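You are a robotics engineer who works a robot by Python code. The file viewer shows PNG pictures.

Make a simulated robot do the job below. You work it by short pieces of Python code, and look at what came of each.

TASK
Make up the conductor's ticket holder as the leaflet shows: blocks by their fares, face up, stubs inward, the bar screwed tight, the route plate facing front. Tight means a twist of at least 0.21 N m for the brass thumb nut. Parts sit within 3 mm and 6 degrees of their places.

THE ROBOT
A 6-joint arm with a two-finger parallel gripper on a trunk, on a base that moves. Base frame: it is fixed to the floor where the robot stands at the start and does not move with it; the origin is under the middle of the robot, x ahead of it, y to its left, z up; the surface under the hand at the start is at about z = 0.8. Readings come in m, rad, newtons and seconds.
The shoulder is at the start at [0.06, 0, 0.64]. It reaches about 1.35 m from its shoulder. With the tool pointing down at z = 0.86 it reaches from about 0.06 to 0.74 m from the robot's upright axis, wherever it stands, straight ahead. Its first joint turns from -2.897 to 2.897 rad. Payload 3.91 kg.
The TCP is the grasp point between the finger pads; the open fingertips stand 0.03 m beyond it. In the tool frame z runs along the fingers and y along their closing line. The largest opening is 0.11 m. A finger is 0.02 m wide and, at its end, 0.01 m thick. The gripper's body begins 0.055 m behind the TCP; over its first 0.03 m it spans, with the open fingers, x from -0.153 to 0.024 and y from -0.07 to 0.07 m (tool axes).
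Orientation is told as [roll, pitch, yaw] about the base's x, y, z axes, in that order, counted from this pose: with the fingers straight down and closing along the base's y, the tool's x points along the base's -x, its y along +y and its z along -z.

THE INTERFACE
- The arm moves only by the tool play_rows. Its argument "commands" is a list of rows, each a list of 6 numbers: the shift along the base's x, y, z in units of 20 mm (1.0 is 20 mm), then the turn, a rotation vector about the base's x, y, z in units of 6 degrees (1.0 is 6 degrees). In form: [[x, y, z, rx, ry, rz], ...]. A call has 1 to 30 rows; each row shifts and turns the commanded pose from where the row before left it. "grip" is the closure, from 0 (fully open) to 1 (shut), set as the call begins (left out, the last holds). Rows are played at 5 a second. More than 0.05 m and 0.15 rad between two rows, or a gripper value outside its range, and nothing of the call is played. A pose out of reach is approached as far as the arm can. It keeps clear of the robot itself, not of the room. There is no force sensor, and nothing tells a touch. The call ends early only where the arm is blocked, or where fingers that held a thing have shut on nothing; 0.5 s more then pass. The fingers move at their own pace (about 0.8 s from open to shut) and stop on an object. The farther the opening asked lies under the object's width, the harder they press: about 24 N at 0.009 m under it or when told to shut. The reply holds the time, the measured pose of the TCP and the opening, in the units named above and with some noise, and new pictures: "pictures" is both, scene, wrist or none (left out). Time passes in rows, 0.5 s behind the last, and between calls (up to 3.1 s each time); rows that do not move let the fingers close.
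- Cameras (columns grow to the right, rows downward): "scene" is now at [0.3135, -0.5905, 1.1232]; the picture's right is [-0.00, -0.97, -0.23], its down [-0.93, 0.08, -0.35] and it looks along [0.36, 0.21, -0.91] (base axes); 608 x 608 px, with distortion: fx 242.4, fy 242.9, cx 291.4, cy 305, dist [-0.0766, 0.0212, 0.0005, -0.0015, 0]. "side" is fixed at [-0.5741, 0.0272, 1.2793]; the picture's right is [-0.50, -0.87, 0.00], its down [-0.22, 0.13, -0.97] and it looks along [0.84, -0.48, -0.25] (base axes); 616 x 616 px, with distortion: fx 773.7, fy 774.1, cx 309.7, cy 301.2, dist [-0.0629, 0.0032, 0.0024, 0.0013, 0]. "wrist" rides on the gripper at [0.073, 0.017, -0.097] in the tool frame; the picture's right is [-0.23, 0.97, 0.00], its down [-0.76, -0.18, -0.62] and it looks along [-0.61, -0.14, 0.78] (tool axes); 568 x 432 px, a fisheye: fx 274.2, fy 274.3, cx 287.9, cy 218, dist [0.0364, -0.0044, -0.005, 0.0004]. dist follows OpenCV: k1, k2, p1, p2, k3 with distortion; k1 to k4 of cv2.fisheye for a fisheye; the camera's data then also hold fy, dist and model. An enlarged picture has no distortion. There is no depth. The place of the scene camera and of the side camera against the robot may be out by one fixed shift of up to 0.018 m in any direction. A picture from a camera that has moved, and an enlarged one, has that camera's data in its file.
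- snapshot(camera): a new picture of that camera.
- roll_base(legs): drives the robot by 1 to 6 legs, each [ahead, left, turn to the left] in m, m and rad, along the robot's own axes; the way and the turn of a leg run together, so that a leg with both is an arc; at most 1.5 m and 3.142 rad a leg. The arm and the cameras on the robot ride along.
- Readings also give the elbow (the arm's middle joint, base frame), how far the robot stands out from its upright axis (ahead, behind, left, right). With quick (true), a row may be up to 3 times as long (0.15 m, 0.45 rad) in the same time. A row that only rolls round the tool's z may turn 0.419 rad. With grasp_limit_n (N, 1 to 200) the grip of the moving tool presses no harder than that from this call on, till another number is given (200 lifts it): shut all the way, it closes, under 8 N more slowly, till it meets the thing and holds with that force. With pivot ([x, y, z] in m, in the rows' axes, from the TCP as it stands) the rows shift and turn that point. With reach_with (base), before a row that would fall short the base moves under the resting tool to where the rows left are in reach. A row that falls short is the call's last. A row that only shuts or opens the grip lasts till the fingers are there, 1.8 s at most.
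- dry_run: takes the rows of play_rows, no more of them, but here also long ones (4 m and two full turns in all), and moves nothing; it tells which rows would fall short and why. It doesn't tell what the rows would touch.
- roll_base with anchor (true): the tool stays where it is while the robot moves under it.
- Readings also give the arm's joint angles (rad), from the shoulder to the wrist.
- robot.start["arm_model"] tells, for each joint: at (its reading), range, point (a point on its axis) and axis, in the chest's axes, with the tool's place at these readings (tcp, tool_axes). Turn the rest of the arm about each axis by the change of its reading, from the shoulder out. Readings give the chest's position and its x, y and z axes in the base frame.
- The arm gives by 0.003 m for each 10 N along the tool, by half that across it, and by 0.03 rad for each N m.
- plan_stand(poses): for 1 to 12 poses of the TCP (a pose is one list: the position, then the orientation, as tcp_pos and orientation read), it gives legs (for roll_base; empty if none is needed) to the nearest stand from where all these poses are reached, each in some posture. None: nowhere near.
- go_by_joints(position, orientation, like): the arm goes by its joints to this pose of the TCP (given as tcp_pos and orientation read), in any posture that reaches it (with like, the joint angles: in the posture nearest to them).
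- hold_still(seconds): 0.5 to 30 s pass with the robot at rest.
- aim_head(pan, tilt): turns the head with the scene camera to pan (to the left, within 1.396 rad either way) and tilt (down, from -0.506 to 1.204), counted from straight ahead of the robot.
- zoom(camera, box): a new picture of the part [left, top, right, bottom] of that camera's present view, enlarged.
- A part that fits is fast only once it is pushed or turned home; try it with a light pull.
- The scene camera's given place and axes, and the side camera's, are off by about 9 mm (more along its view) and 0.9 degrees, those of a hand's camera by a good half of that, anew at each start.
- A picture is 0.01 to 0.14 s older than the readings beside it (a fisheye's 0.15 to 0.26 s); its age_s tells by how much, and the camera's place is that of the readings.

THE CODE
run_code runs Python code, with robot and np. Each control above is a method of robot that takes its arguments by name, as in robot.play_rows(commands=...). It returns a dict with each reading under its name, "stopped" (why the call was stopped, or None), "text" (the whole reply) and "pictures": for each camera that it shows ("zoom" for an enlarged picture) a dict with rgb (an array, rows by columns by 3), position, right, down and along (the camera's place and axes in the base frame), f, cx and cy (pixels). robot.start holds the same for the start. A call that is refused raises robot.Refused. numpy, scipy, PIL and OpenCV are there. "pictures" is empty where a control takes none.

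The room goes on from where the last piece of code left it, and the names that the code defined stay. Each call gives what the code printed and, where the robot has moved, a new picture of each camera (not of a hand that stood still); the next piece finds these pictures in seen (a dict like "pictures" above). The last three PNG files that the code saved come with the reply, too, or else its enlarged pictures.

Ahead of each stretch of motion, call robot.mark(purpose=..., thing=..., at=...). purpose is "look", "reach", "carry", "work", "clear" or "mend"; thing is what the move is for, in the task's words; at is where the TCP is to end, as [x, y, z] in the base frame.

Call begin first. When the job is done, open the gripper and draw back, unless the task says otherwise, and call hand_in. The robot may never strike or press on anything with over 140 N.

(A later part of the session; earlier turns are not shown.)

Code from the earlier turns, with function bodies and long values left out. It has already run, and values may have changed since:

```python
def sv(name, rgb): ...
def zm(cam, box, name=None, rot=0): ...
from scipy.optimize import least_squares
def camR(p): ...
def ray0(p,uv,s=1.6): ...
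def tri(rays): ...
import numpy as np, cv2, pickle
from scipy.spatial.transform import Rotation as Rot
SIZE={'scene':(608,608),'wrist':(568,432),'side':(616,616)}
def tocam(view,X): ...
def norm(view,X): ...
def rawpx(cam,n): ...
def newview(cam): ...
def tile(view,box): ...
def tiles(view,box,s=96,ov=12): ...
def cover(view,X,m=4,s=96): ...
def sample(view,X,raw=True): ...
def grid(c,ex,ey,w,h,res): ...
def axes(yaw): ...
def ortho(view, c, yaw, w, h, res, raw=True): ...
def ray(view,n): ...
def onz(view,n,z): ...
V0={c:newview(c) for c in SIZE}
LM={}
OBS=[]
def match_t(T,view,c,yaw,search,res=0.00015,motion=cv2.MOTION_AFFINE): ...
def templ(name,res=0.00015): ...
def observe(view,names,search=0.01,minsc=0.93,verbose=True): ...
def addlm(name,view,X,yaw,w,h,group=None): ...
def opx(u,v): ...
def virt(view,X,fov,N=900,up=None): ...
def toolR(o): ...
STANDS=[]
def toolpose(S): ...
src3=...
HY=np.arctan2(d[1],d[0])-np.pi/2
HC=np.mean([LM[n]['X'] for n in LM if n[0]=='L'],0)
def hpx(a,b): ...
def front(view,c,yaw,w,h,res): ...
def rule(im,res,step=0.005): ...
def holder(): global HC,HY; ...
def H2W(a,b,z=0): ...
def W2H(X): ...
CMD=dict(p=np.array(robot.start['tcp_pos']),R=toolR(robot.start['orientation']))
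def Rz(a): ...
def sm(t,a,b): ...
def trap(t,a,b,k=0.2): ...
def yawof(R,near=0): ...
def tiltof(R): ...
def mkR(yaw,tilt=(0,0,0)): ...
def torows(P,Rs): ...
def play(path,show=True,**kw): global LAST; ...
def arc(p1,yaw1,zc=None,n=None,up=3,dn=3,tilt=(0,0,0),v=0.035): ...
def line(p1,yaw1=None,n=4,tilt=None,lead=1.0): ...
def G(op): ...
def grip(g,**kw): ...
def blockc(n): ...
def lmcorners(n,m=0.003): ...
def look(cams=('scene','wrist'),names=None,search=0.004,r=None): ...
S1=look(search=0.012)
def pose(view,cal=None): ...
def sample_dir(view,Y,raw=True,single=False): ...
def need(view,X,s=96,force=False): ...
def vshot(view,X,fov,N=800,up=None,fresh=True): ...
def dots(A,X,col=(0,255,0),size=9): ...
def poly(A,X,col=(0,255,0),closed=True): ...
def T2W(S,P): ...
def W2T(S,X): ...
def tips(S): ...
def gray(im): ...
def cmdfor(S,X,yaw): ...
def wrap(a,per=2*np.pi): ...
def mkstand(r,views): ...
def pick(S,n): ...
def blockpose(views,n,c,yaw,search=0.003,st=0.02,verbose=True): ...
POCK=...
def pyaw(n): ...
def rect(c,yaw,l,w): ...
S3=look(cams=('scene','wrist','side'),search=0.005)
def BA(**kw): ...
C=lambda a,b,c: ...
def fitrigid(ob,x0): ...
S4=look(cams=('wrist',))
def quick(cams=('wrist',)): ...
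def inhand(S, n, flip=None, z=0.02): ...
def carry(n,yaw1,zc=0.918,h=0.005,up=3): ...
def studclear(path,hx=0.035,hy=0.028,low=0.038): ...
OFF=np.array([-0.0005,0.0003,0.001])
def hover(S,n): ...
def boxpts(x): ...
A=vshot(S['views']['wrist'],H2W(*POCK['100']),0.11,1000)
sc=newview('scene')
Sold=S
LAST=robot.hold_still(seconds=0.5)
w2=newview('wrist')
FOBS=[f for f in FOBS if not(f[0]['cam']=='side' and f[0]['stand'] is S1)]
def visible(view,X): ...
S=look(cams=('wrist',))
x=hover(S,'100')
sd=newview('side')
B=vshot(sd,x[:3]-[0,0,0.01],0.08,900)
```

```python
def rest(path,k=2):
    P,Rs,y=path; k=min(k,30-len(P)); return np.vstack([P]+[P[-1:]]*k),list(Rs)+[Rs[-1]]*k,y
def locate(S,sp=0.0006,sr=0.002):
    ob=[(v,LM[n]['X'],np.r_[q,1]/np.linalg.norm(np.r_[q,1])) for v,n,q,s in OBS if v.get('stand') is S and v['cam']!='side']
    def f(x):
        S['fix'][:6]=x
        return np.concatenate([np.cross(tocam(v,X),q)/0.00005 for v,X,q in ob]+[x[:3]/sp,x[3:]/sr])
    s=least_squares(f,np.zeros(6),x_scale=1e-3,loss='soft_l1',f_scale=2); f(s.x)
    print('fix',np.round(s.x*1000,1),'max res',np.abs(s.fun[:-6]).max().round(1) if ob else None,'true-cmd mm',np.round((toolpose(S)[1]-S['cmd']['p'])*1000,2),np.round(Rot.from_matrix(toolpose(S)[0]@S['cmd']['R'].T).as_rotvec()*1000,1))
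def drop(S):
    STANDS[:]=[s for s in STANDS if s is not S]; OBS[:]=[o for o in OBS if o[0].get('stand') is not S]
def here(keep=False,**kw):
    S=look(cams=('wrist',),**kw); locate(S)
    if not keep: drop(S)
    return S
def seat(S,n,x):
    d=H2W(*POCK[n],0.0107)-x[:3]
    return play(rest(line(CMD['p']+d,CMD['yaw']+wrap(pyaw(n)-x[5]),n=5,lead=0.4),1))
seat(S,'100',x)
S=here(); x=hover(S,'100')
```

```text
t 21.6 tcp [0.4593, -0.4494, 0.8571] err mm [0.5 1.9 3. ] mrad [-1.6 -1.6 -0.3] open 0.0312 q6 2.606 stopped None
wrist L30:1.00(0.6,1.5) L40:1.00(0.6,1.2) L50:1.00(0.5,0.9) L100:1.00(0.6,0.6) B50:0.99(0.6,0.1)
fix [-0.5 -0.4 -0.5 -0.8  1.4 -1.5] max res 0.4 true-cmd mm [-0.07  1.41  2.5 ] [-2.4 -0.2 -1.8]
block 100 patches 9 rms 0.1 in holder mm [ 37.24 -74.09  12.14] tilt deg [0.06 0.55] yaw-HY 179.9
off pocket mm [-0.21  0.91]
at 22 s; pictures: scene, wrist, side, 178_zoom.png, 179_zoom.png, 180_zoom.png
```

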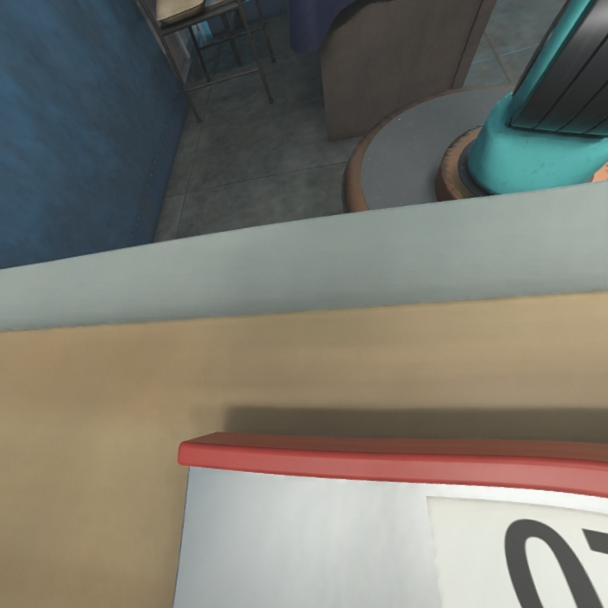

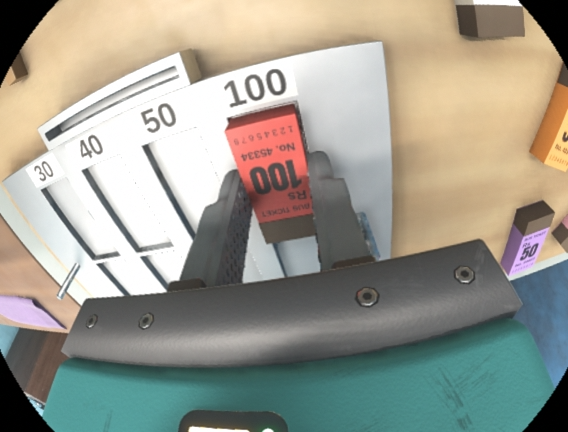

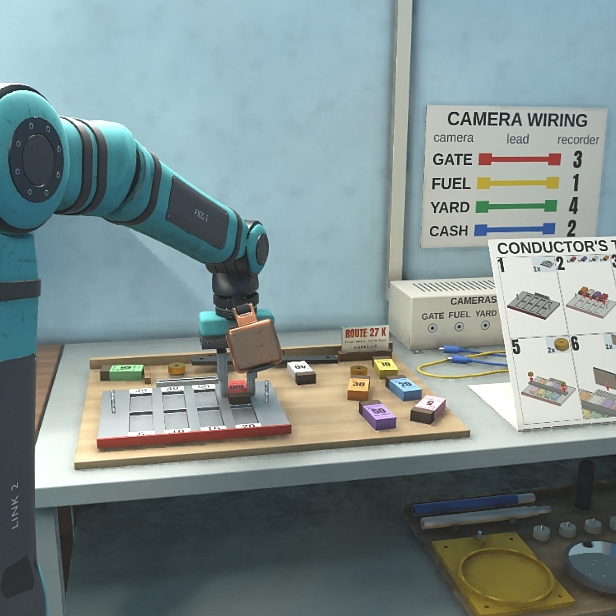

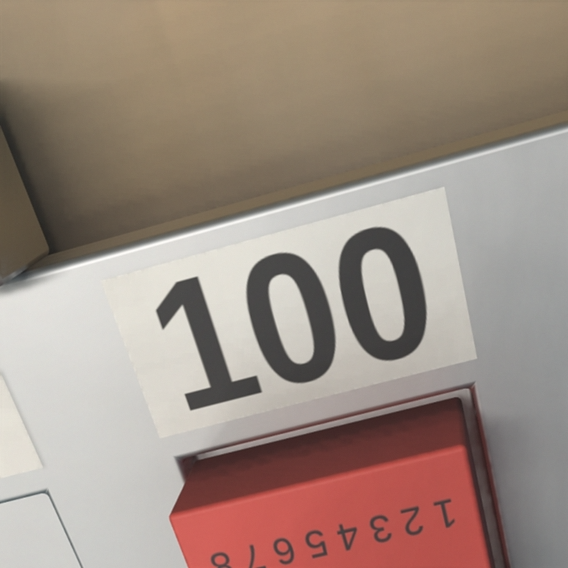

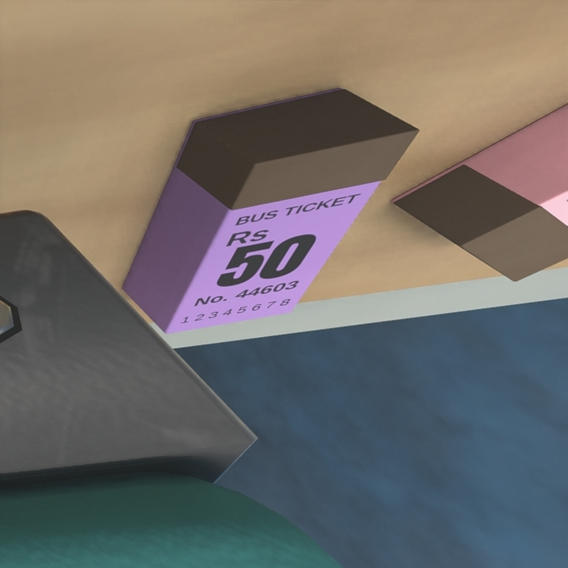

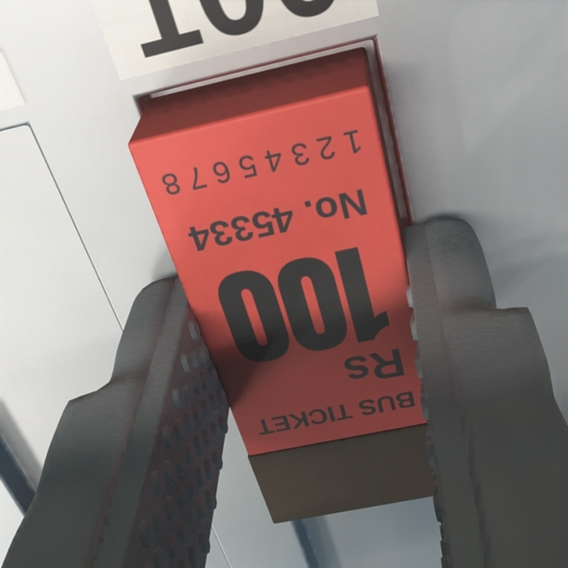

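```python
def release(thing,op=0.038,dz=0.028):
    P,Rs,y=line(CMD['p']+[0,0,dz],n=4)
    robot.mark(purpose='clear',thing=thing,at=[float(a) for a in P[-1]])
    return play((np.vstack([[CMD['p']]*2,P]),[CMD['R']]*2+Rs,y),grip=G(op))
play(line(CMD['p']+[0,-0.0004,-0.0012],n=1))
release('the 100 fare block')
def sideview(): v=newview('side'); v['stand']=None; return v
def checkblock(n,sd=None):
    sd=sd or sideview(); c=H2W(*POCK[n],0.0107); need(sd,rect(c,HY,0.08,0.04))
    S=here(); w=S['views']['wrist']; need(w,rect(c,HY,0.076,0.038))
    x=blockpose([w,sd],n,c,pyaw(n)); print('off pocket mm',np.round((W2H(x[:3])[:2]-POCK[n])*1000,2))
    sv('b.png',vshot(sd,H2W(0,0,0.005),0.28,900)[0]); return x
checkblock('100')
def unraw(cam,px):
    return least_squares(lambda n: rawpx(cam,n)-px,[0.01,0.01]).x
sd=V0['side']
bl=onz(sd,unraw('side',[518.5,431]),0.80); bk=onz(sd,unraw('side',[469,387]),0.80); print(bl,bk)
nrm=np.cross(bk-bl,[0,0,1]); o,d=ray(sd,unraw('side',[494,238])); tl=o+d*((bl-o)@nrm)/(d@nrm); print(tl)
bx=onz(sd,unraw('side',[411,349]),0.80); o,d=ray(sd,unraw('side',[411,291])); print('box corner',bx,o+d*np.linalg.norm((bx-o)[:2])/np.linalg.norm(d[:2]))
print('wall',onz(sd,unraw('side',[100,342]),0.80),onz(sd,unraw('side',[300,331]),0.80))
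```

```text
t 21.9 tcp [0.4593, -0.4494, 0.8571] err mm [0.5 2.3 4.2] mrad [ 0.6 -1.3 -2.3] open 0.0312 q6 2.606 stopped None
t 23.8 tcp [0.457, -0.4511, 0.8814] err mm [-1.8  0.6  0.5] mrad [-0.3  2.2 -4.3] open 0.0382 q6 2.606 stopped None
wrist L30:1.00(-0.4,-0.7) L40:1.00(-0.5,-0.7) L50:1.00(-0.7,-0.7) L100:1.00(-0.7,-0.8) B30:0.98(-1.4,-1.4) B50:0.99(-1.9,-1.0)
fix [ 0.6  0.7 -0.4  1.1 -0.5  1.5] max res 0.8 true-cmd mm [-1.19  1.27  0.09] [ 0.8  1.7 -2.8]
block 100 patches 18 rms 0.44 in holder mm [ 37.36 -74.34  11.31] tilt deg [ 0.   -0.01] yaw-HY 179.95
off pocket mm [-0.09  0.66]
[ 0.183  -0.7829  0.8   ] [ 0.3598 -0.8408  0.8   ]
[ 0.3063 -0.8232  1.0694]
box corner [ 0.5756 -0.8801  0.8   ] [ 0.5787 -0.8761  0.9178]
wall [ 0.9084 -0.3532  0.8   ] [ 0.7853 -0.7464  0.8   ]
at 24 s; pictures: scene, wrist, side, b.png
```

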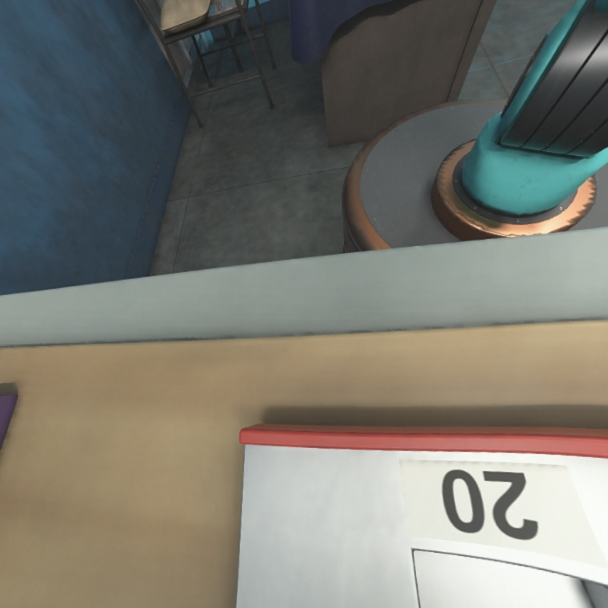

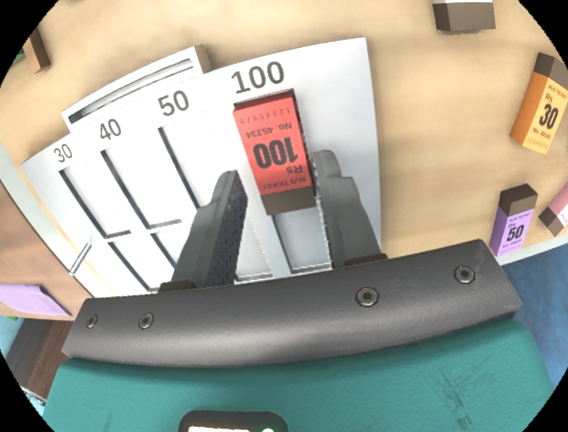

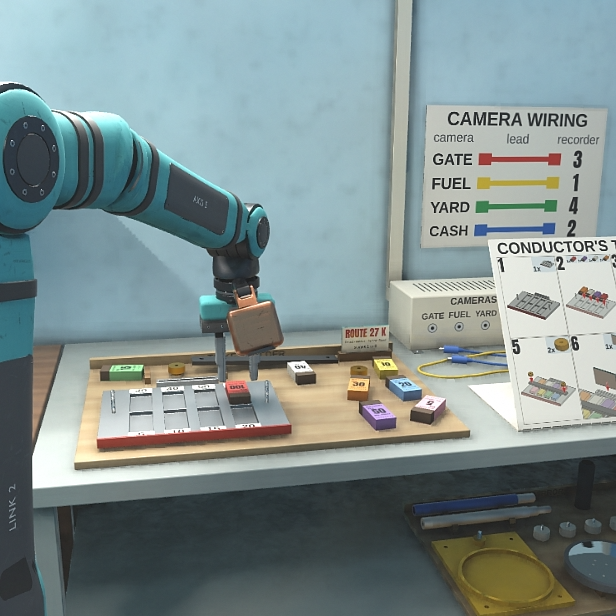

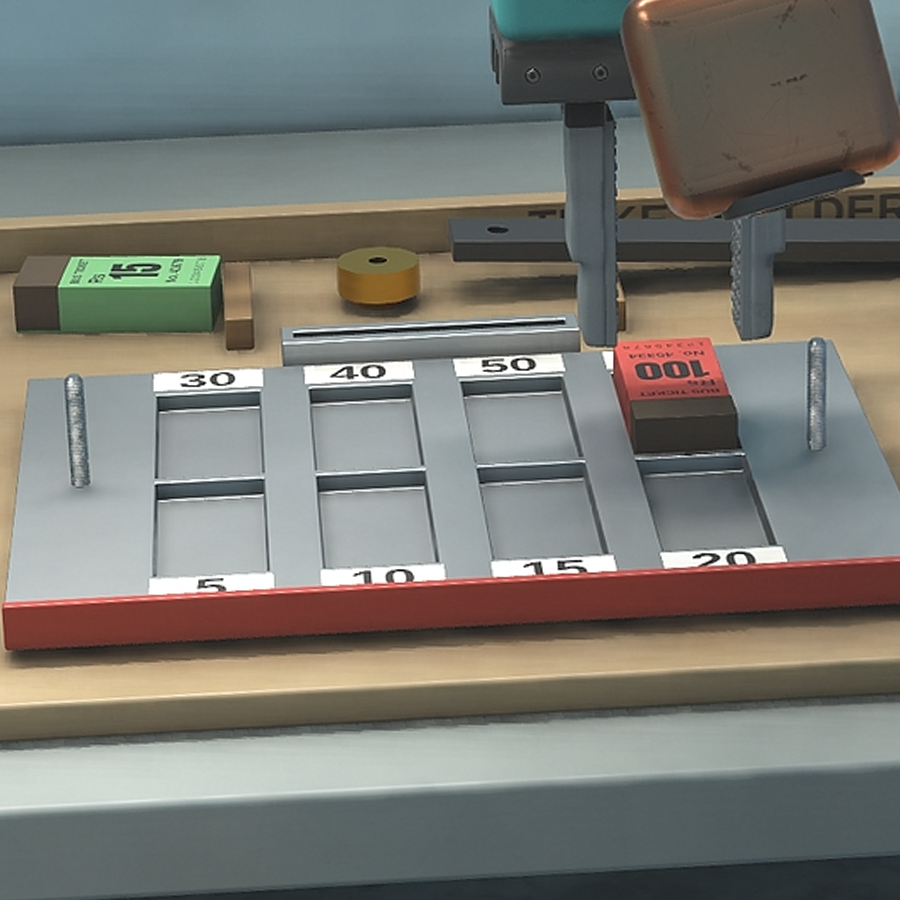

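```python
def boxgrid(x,y,z,n=4): return np.array(np.meshgrid(np.linspace(*x,n),np.linspace(*y,n),np.linspace(*z,3))).reshape(3,-1).T
HAND=np.vstack([boxgrid((-0.185,-0.09),(-0.035,0.075),(-0.15,-0.048)),boxgrid((0.06,0.11),(0,0.04),(-0.135,-0.09)),boxgrid((-0.03,0.03),(-0.072,0.072),(-0.11,-0.055))])
print(W2H(bl),W2H(tl),W2H(bx))
OBST={'leaflet':([-0.125,-0.95,-0.03],[0.06,-0.474,0.25]),'box':([0.275,-0.8,-0.03],[0.43,-0.443,0.10]),'wall':([0.41,-2,-1],[1,2,2]),'plate':([0.205,-0.395,-0.02],[0.225,-0.285,0.05])}
def handclear(path):
    u,v=axes(HY); M=np.stack([u,v,[0,0,1]],1); out={}
    X=np.vstack([(p+HAND@R.T-HC)@M for p,R in zip(path[0],path[1])])
    for k,(lo,hi) in OBST.items(): out[k]=round(float(np.linalg.norm(np.maximum(np.maximum(lo-X,X-hi),0),axis=1).min()),3)
    return out
def safe(path,held=True,m=0.008):
    d=robot.dry_run(commands=torows(*path[:2]))['text']; assert d.startswith('every'),d
    cl=studclear(path) if held else studclear(path,0.011,0.038,0.03); hc=handclear(path); print('rows',len(path[0]),'stud',round(cl,4),hc)
    assert cl>m and min(hc.values())>0.015
def reach(n,yaw_near,zc=0.912,up=1,off=(-0.0003,0.0008,0.0014)):
    y=LM['B'+n]['yaw']; y+=np.pi*np.round((yaw_near-y)/np.pi); tgt=blockc(n)+[0,0,0.0198]
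    path=rest(arc(tgt-off,y,zc=zc,up=up,dn=4),1); safe(path,False,0.006)
    robot.mark(purpose='reach',thing=f'the {n} fare block',at=[float(a) for a in tgt])
    play(path,grip=G(0.048)); S=here(keep=True); print('block in tool',np.round(W2T(S,blockc(n))*1000,2)); return S
S=reach('50',CMD['yaw'])
```

```text
[-0.1224 -0.4759 -0.0248] [ 0.0073 -0.4764  0.2446] [ 0.2811 -0.4476 -0.0248]
rows 16 stud 0.0212 {'leaflet': 0.123, 'box': 0.271, 'wall': 0.262, 'plate': 0.172}
t 27.2 tcp [0.2973, -0.6035, 0.8492] err mm [0.1 1.2 1.7] mrad [ 1.9 -0.4 -4.7] open 0.0482 q6 2.169 stopped None
wrist L15:1.00(0.4,-3.3) L20:1.00(0.5,-2.6) B50:1.00(1.1,-0.2) B5:1.00(1.2,0.9)
fix [-0.2 -0.3  1.5  0.2 -0.2  0.5] max res 0.3 true-cmd mm [-0.15  0.95  3.11] [ 2.2 -0.6 -4.1]
block in tool [-0.12  0.23 21.51]
at 27 s; pictures: scene, wrist, side, 199_zoom.png, 200_zoom.png, 201_zoom.png
```

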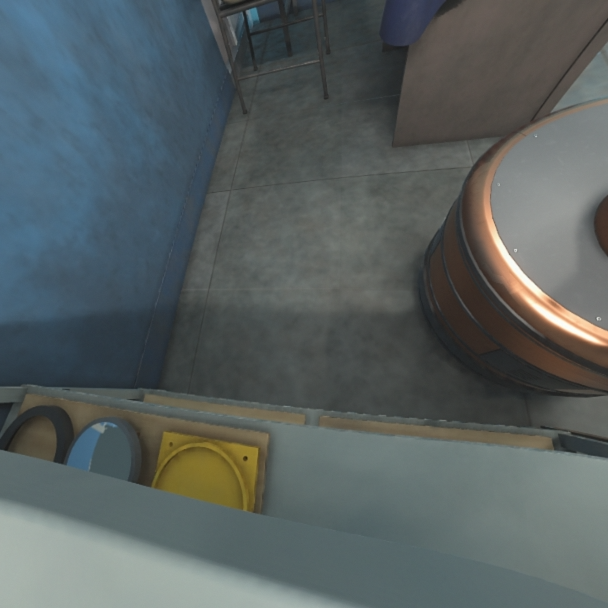

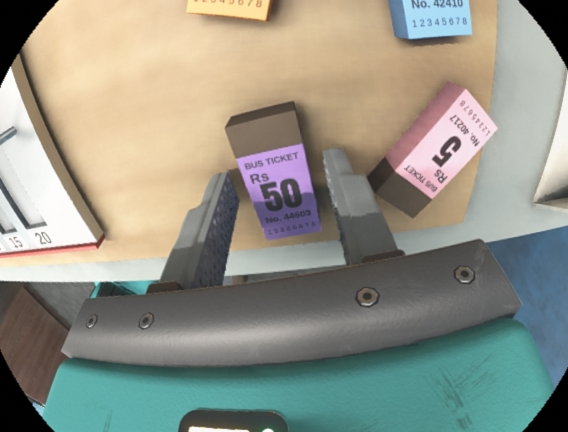

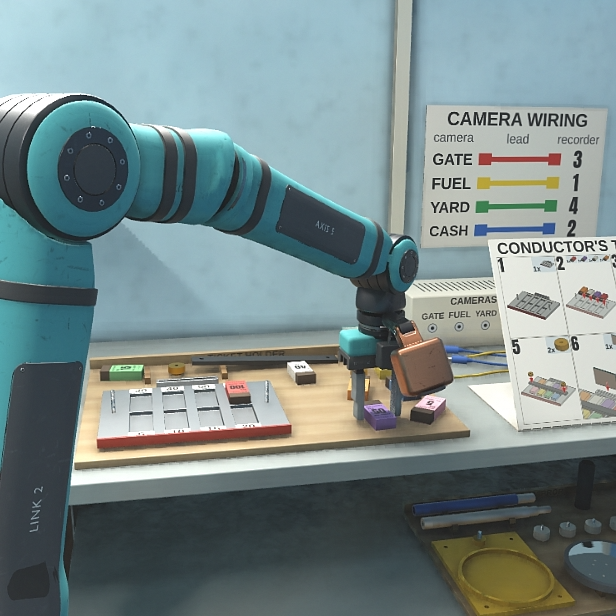

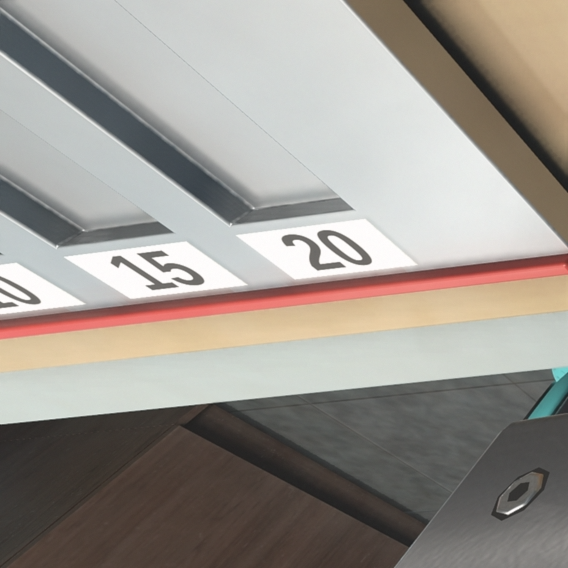

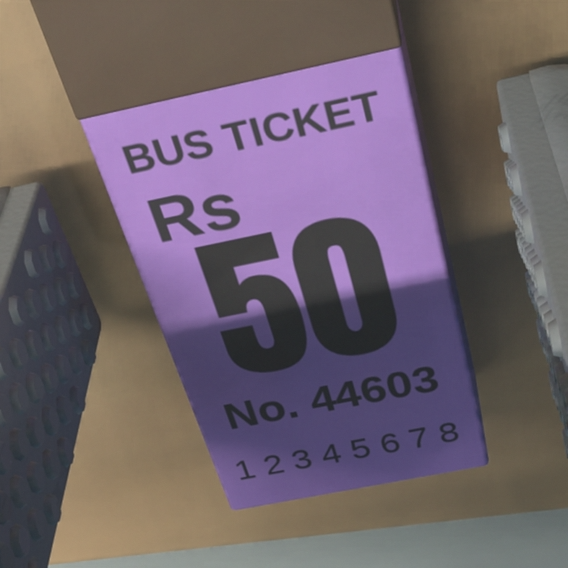

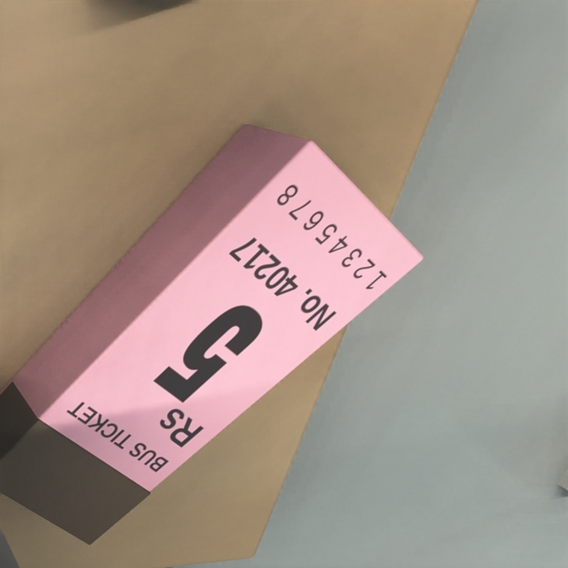

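```python
play(line(CMD['p']+[0,0,-0.002],n=1))
def take(n):
    grip(1.0); LM['B'+n]['live']=False
    flip=abs(wrap(LM['B'+n]['yaw']-CMD['yaw']))>1.5
    assert 0.029<LAST['opening']<0.033
    return inhand(quick(),n,flip)
def carry(n,yaw1,zc=0.918,h=0.005,up=3):
    tgt=H2W(*POCK[n],-0.0004+h+0.0172+0.020)
    path=arc(tgt-OFF,yaw1,zc=zc,up=up,dn=3)
    if len(path[0])>29: path=arc(tgt-OFF,yaw1,zc=zc,up=2,dn=1.5,n=29)
    path=rest(path,2); safe(path)
    robot.mark(purpose='carry',thing=f'the {n} fare block',at=[float(x) for x in tgt-[0,0,h+0.006]])
    play(path); S=here(keep=True); return S,hover(S,n)
take('50')
S,x=carry('50',HY)
```

```text
t 27.7 tcp [0.2976, -0.6048, 0.8461] err mm [ 0.4 -0.1  0.6] mrad [ 1.9 -0.4 -4.7] open 0.0482 q6 2.169 stopped None
t 28.2 tcp [0.2976, -0.6045, 0.8463] err mm [0.4 0.2 0.8] mrad [ 5.1 -0.1 -1.7] open 0.0308 q6 2.168 stopped None
in hand mm [  0.21  -0.09 -17.63] deg [  0.09  -0.21 180.47]
rows 30 stud 0.0192 {'leaflet': 0.064, 'box': 0.229, 'wall': 0.181, 'plate': 0.117}
t 34.6 tcp [0.4747, -0.4039, 0.8662] err mm [ 0.3 -0.5  0.6] mrad [-0.6 -1.9  4.8] open 0.0308 q6 -0.468 stopped None
wrist L30:1.00(-0.4,-1.1) L40:0.98(0.1,-0.8) L50:x0.29 L100:x B30:0.99(2.3,-0.5)
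fix [-1.1  1.   0.9  2.  -0.4 -4.6] max res 0.4 true-cmd mm [-0.82  0.47  1.5 ] [ 1.4 -2.4  0.2]
block 50 patches 7 rms 0.32 in holder mm [ 37.32 -24.96  24.7 ] tilt deg [-0.11  0.03] yaw-HY -179.5
off pocket mm [-0.13  0.04]
at 35 s; pictures: scene, wrist, side, 213_zoom.png, 214_zoom.png, 215_zoom.png
```

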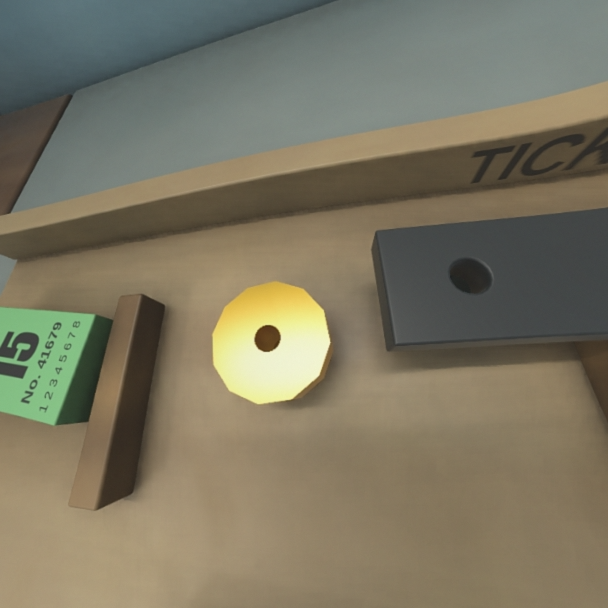

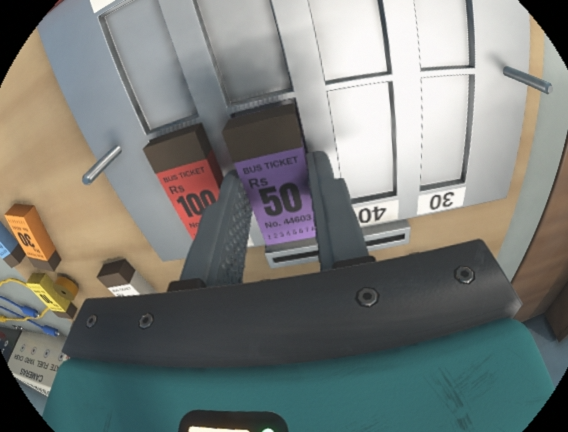

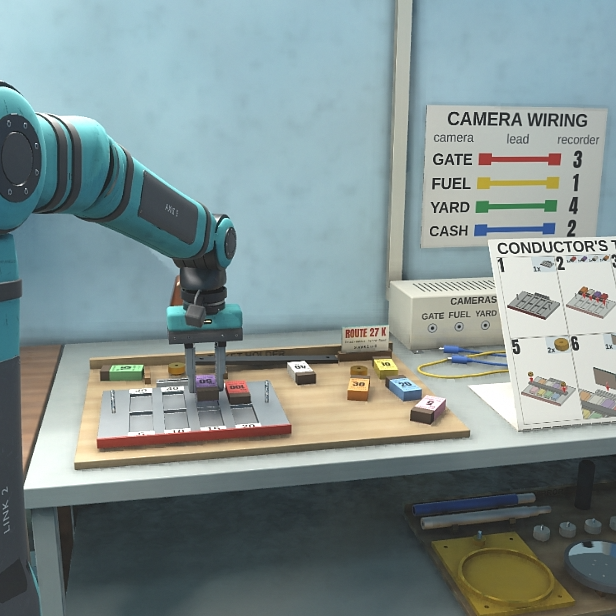

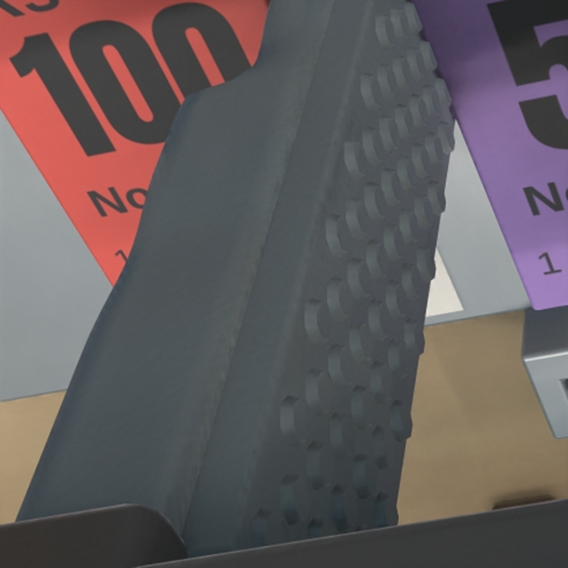

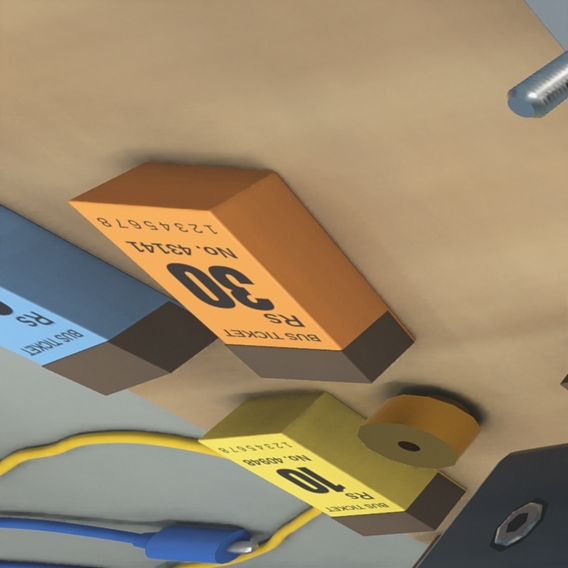

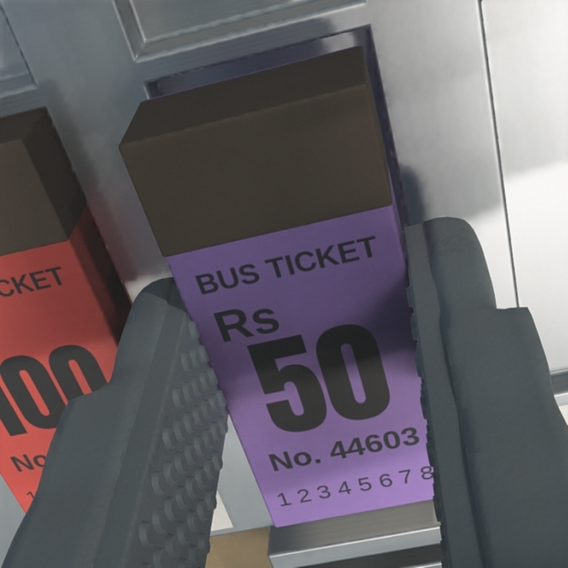

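```python
S['k']=2
def cross(S,n,x):
    sd=sideview(); need(sd,rect(x[:3],HY,0.08,0.04)); return blockpose([S['views']['wrist'],sd],n,x[:3],x[5])
def seat(S,n,x):
    ov=0.03-W2T(S,x[:3])[2]; z=max(0.0113,ov-0.0002)-0.0004
    Rb=Rot.from_euler('xyz',x[3:]).as_matrix(); lean=-Rb[:,2]*0.015; lean[2]=0
    d=H2W(*POCK[n],z)-x[:3]-lean+[0,-0.0002,0]
    play(rest(line(CMD['p']+d,CMD['yaw']+wrap(pyaw(n)-x[5]),n=4,lead=0.4),1))
    S=here(); return S,hover(S,n)
x=cross(S,'50',x)
assert np.abs(W2H(x[:3])[:2]-POCK['50']).max()<0.001
S,x=seat(S,'50',x)
```

```text
block 50 patches 14 rms 0.84 in holder mm [ 37.47 -25.    24.46] tilt deg [-0.06 -0.07] yaw-HY -179.41
t 35.9 tcp [0.4738, -0.4038, 0.8545] err mm [-0.6 -0.2  1.8] mrad [ 1.3 -2.5  6.1] open 0.0308 q6 -0.456 stopped None
wrist L30:1.00(-0.8,-1.7) L40:0.99(-0.7,-1.5) L50:x0.7 L100:x0.19 B30:0.99(0.2,-0.1)
fix [ 0.1  1.6  0.6 -0.1 -0.1 -0.7] max res 0.2 true-cmd mm [-0.49  1.33  2.4 ] [ 1.2 -2.6  5.4]
block 50 patches 7 rms 0.34 in holder mm [ 37.46 -24.27  12.65] tilt deg [-0.08  0.04] yaw-HY -179.83
off pocket mm [0.01 0.73]
at 36 s; pictures: scene, wrist, side, 224_zoom.png, 225_zoom.png, 226_zoom.png
```

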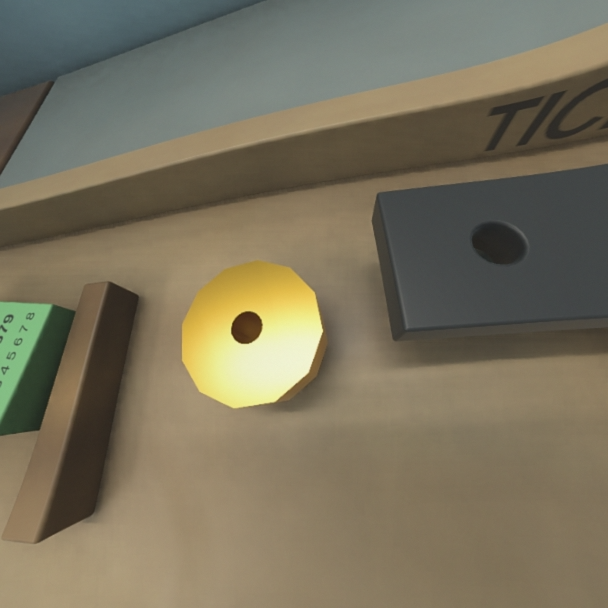

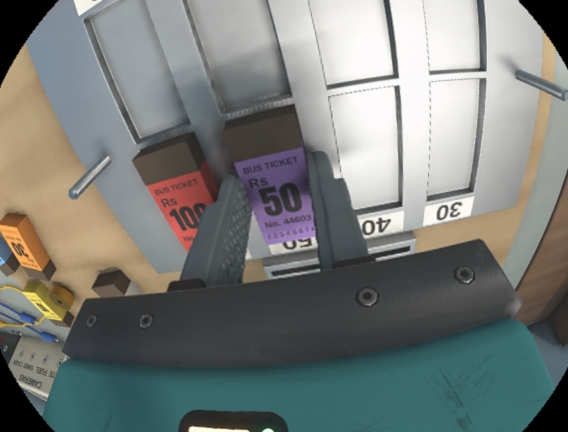

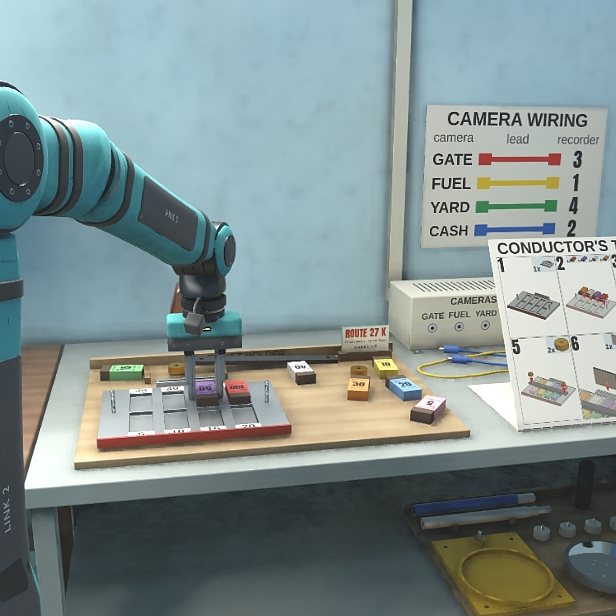

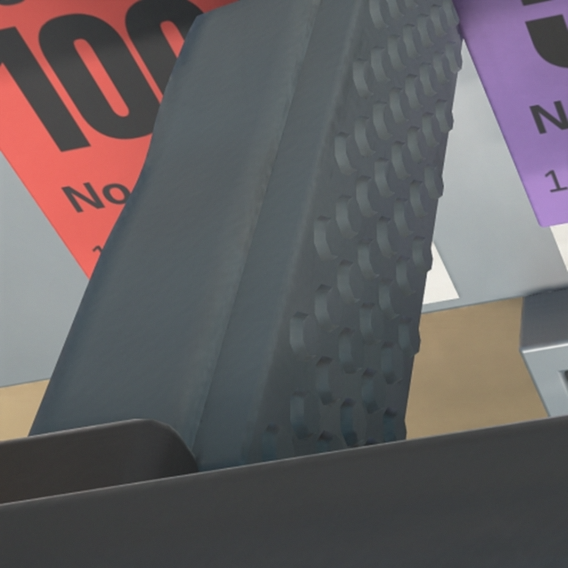

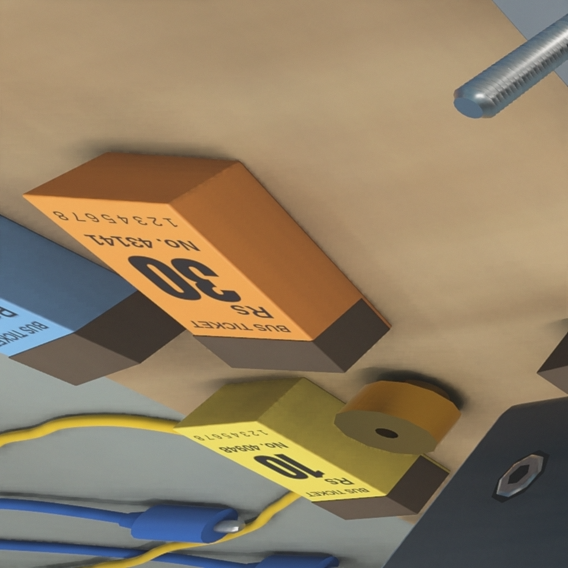

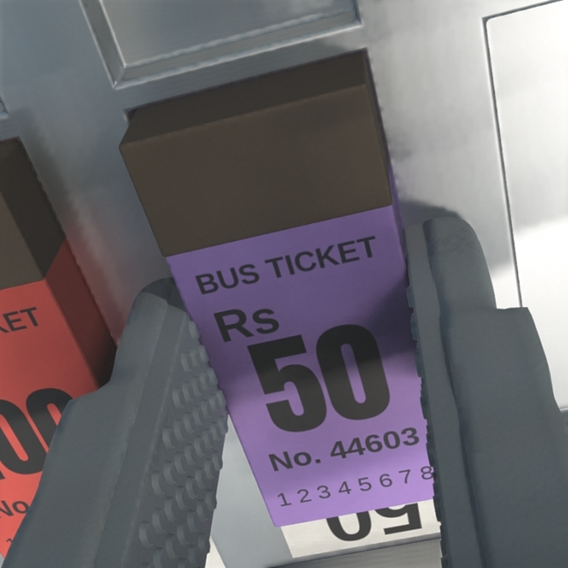

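```python
def seat(S,n,x):
    ov=0.03-W2T(S,x[:3])[2]; z=max(0.0113,ov-0.0002)-0.0006
    Rb=Rot.from_euler('xyz',x[3:]).as_matrix(); lean=-Rb[:,2]*0.015; lean[2]=0
    e=toolpose(S)[1]-CMD['p']; ee=np.array([-0.0003,0.0013,0]); adj=(e-ee)*0.8; adj[2]=0
    d=H2W(*POCK[n],z)-x[:3]-lean+adj
    play(rest(line(CMD['p']+d,CMD['yaw']+wrap(pyaw(n)-x[5]),n=4,lead=0.4),1))
    S=here(); return S,hover(S,n)
release('the 50 fare block'); x=checkblock('50'); assert abs(W2H(x[:3])[2]-0.0113)<0.0006
P=BA(); print(holder())
S=reach('40',CMD['yaw'],off=(-0.0003,0.0009,0.003))
```

```text
t 37.9 tcp [0.4729, -0.4031, 0.8819] err mm [-1.5  0.5  1.2] mrad [ 1.3 -2.5  6.1] open 0.0378 q6 -0.459 stopped None
wrist L30:1.00(0.5,-0.1) L40:x0.78 L50:x0.9 L100:x0.32 B30:0.99(0.3,-1.3) B10:0.97(0.6,-1.5)
fix [-0.2  0.3 -0.5 -0.1 -0.6 -0.7] max res 0.1 true-cmd mm [-1.67  0.73  0.66] [ 1.2 -3.2  5.4]
block 50 patches 16 rms 0.26 in holder mm [ 37.46 -24.19  11.32] tilt deg [ 0.09 -0.02] yaw-HY -179.97
off pocket mm [0.01 0.81]
rms [0.22, 0.45, 0.15, 0.69] max [0.7, 1.3, 0.3, 2.1]
scene [  5.74  18.14   6.93 -18.58   5.71  -4.02] +- [0.27 0.29 0.26 1.22 1.   1.43]
wrist [ 3.25 -0.82  4.28 -4.11  5.47  7.65] +- [0.19 0.2  0.25 1.16 1.13 1.21]
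side [ 4.35  4.47 -4.09 -0.58  8.99 -8.51] +- [1.63 0.69 1.55 0.54 1.42 0.47]
lm sd [0.471  0.5015 0.3706]
(array([ 0.4462, -0.3677,  0.8245]), np.float64(-17.95129534333462), np.float64(0.05000299216250379), np.float64(0.16883146940857888))
rows 15 stud 0.0518 {'leaflet': 0.209, 'box': 0.207, 'wall': 0.091, 'plate': 0.05}
t 41.1 tcp [0.5104, -0.5941, 0.8466] err mm [-0.8  1.1  1. ] mrad [ 1.7 -1.4  1.3] open 0.0477 q6 -0.682 stopped None
wrist L100:1.00(-0.3,-1.3) B30:1.00(1.0,0.5) B10:1.00(0.5,1.5) B40:0.99(-0.2,0.2)
fix [-0.4  0.2  1.2  0.6  0.9 -1.1] max res 1.1 true-cmd mm [-1.18  1.28  2.19] [ 2.3 -0.6  0.2]
block in tool [-0.94 -0.21 18.99]
at 41 s; pictures: scene, wrist, side, b.png
```

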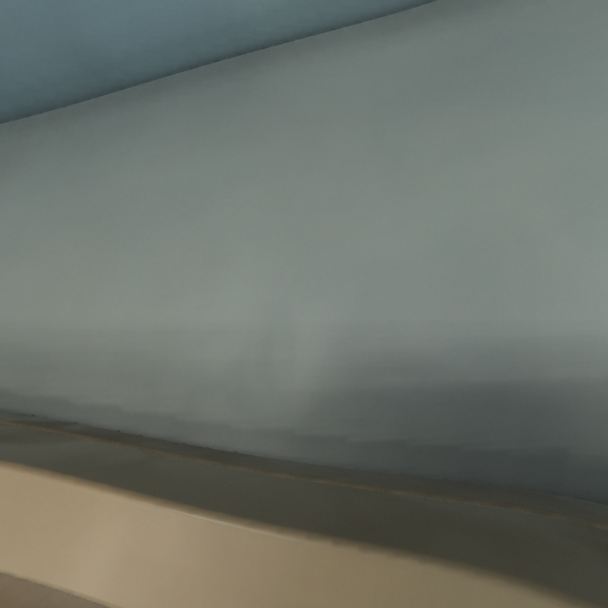

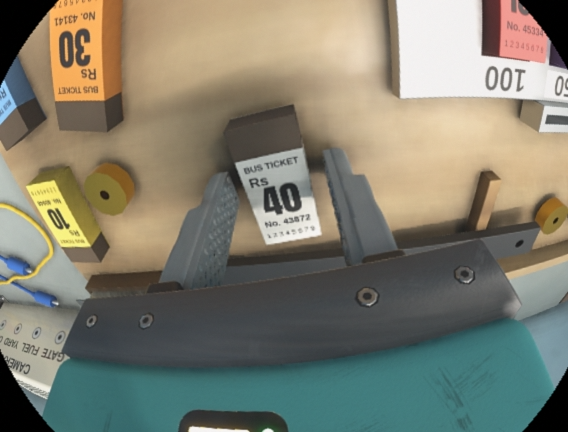

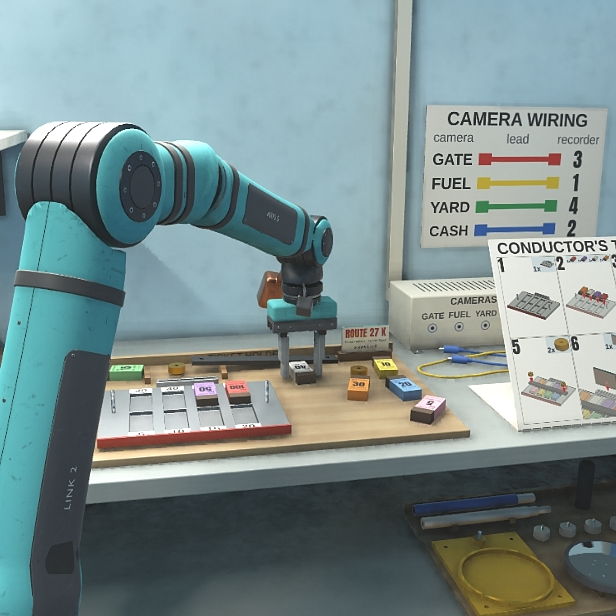

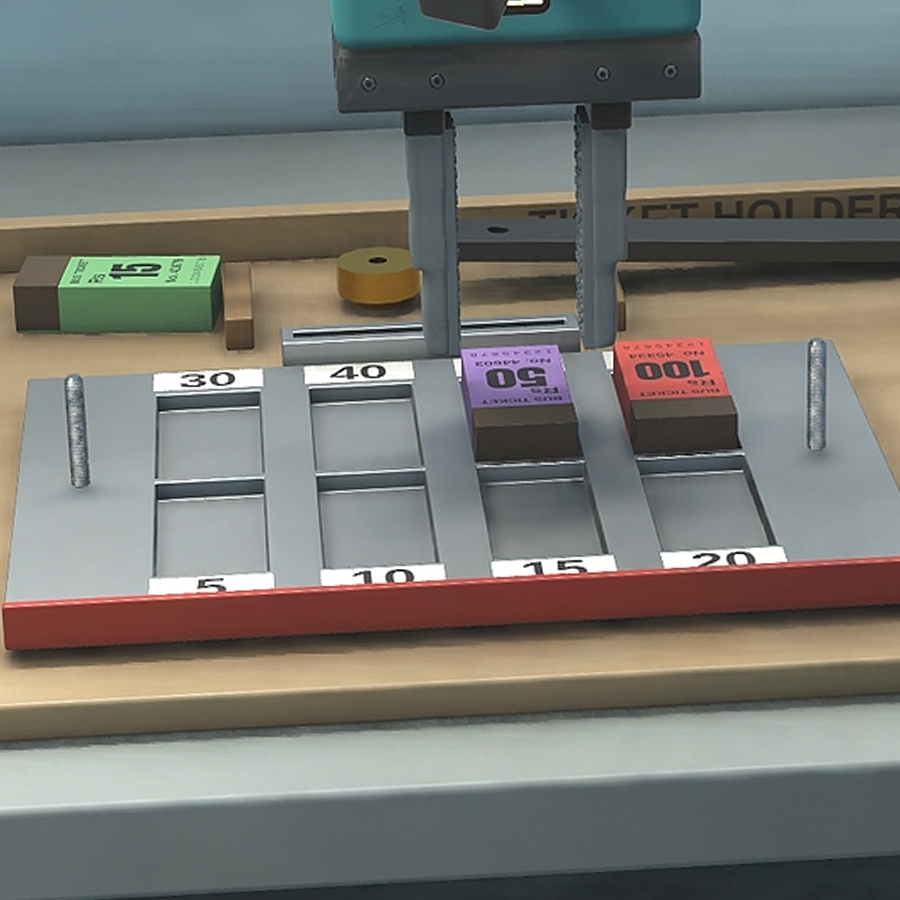

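```python
P=BA(); print(holder())
for n in LM: LM[n]['T']=templ(n)
def templ(name,res=None): return LM[name]['T']
def register(n,a,b,dy=0):
    yaw=pyaw(n)+dy; c=H2W(POCK[n][0]+a,POCK[n][1]+b,0.0113); T=LM['B'+n]['T']; H=T.shape[0]
    for k,(o,h) in enumerate(((0.0185,0.0115),(-0.0165,0.0155))):
        i=int(round(o/0.00015)); hh=int(h/0.0003)
        LM[f'P{n}{"ab"[k]}']=dict(X=c+axes(yaw)[0]*(i*0.00015-0.0078),yaw=yaw,w=0.028,h=h,T=T[H//2-i-hh:H//2-i+hh+1].copy(),view=None,group=None)
register('100',-0.00009,0.00066); register('50',0.00001,0.00081)
def holder(): return HC,HY
take('40')
S,x=carry('40',HY); x=cross(S,'40',x)
```

```text
rms [0.22, 0.49, 0.15, 0.7] max [0.7, 1.4, 0.3, 2.5]
scene [  5.75  18.07   6.97 -18.8    5.68  -3.81] +- [0.26 0.28 0.26 1.12 0.94 1.33]
wrist [ 3.26 -0.77  4.19 -3.77  5.41  7.79] +- [0.18 0.19 0.24 1.04 1.03 1.12]
side [ 4.39  4.54 -4.68 -0.63  8.93 -8.53] +- [1.52 0.69 1.49 0.53 1.29 0.44]
lm sd [0.4298 0.4399 0.3492]
(array([ 0.4463, -0.3677,  0.8242]), np.float64(-17.950419881932138), np.float64(0.050035246702181534), np.float64(0.16893531359169184))
t 41.7 tcp [0.5106, -0.5944, 0.8464] err mm [-0.6  0.8  0.8] mrad [ 3.6 -1.9  1.3] open 0.0309 q6 -0.684 stopped None
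in hand mm [  0.95  -0.01 -18.04] deg [  0.13   0.04 179.96]
rows 19 stud 0.051 {'leaflet': 0.209, 'box': 0.207, 'wall': 0.091, 'plate': 0.053}
t 45.6 tcp [0.4898, -0.3553, 0.8647] err mm [-0.3  0.4 -0.3] mrad [-1.3 -0.6 -0.7] open 0.0309 q6 -0.379 stopped None
wrist L30:0.98(-0.7,-0.8) L40:x0.51 L50:x0.24 L100:x0.86 P100a:1.00(0.3,-0.2) P100b:1.00(0.0,-0.1) P50a:1.00(0.1,-0.4) P50b:x0.38
fix [-0.3  0.8  0.8  1.4 -1.3 -0.9] max res 0.7 true-cmd mm [-0.59  1.23  0.51] [ 0.2 -1.9 -1.6]
block 40 patches 7 rms 0.18 in holder mm [38.07 25.84 23.3 ] tilt deg [0.02 0.23] yaw-HY 179.91
off pocket mm [0.62 0.84]
block 40 patches 15 rms 0.41 in holder mm [38.13 25.82 23.2 ] tilt deg [0.12 0.14] yaw-HY 179.92
at 46 s; pictures: scene, wrist, side, 258_zoom.png, 259_zoom.png, 261_zoom.png
```

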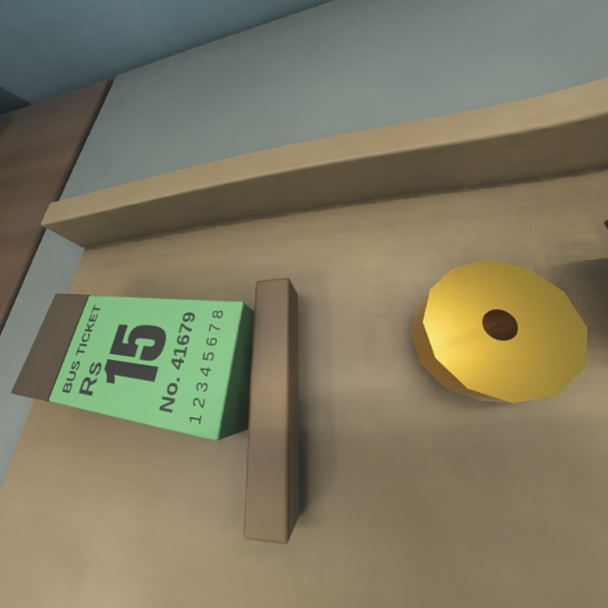

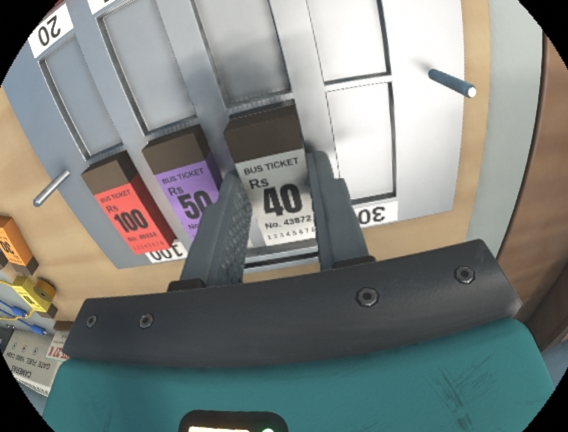

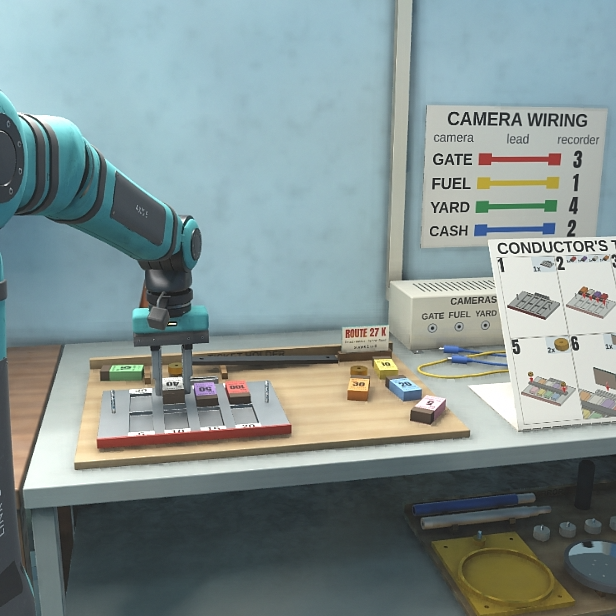

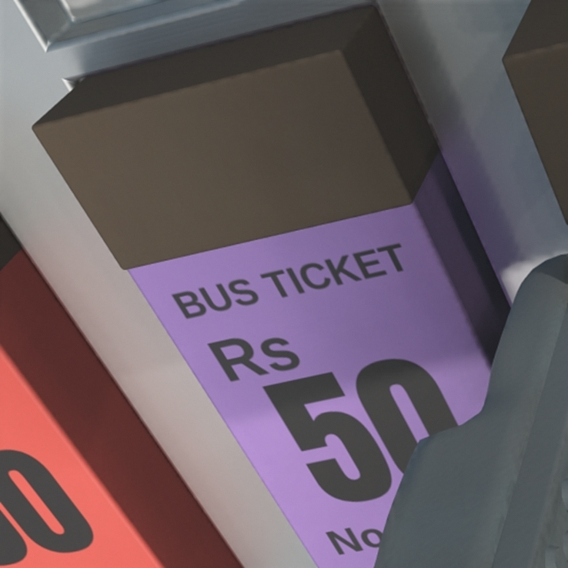

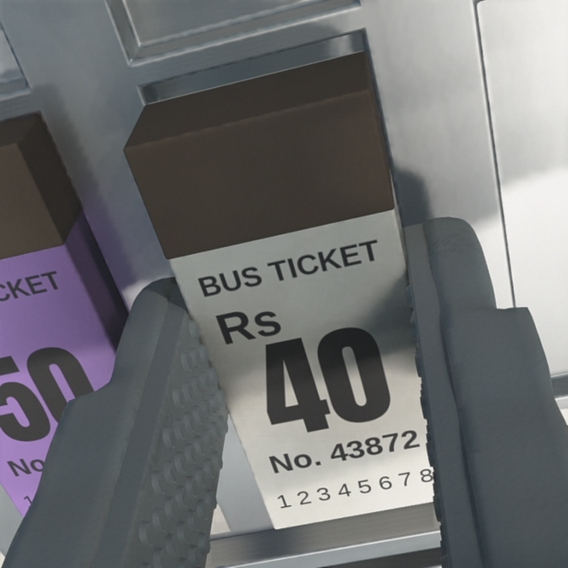

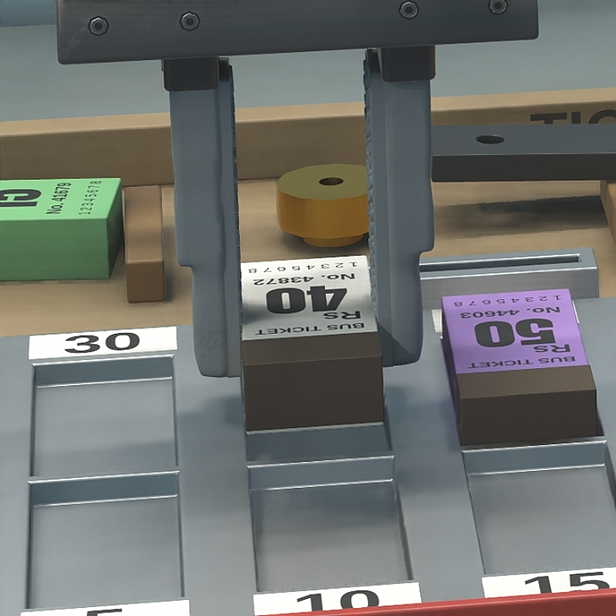

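```python
def seat(S,n,x,drift=(-0.0002,0.0005,0)):
    ov=0.03-W2T(S,x[:3])[2]; z=max(0.0113,ov-0.0002)-0.0006
    Rb=Rot.from_euler('xyz',x[3:]).as_matrix(); lean=-Rb[:,2]*0.015; lean[2]=0
    d=H2W(*POCK[n],z)-x[:3]-lean-np.array(drift)
    play(rest(line(CMD['p']+d,CMD['yaw']+wrap(pyaw(n)-x[5]),n=4,lead=0.4),1))
    S=here(); return S,hover(S,n)
S,x=seat(S,'40',x)
```

```text
t 46.8 tcp [0.4884, -0.3566, 0.855] err mm [-1.   0.1  2.1] mrad [-1.9 -2.5 -2.1] open 0.0309 q6 -0.382 stopped None
wrist L30:0.98(0.2,-1.1) L40:x0.77 L50:x0.34 L100:x0.82 P100a:1.00(-0.0,-1.8) P100b:1.00(0.1,-1.9) P50a:1.00(0.0,-1.5) P50b:x0.38
fix [ 0.1  1.  -0.5  1.7 -0.6  0.3] max res 0.4 true-cmd mm [-0.86  1.18  1.64] [-0.2 -3.2 -1.7]
block 40 patches 7 rms 0.17 in holder mm [37.45 24.54 12.44] tilt deg [0.08 0.25] yaw-HY 179.96
off pocket mm [ 0.   -0.46]
at 47 s; pictures: scene, wrist, side, 269_zoom.png, 270_zoom.png, 271_zoom.png
```

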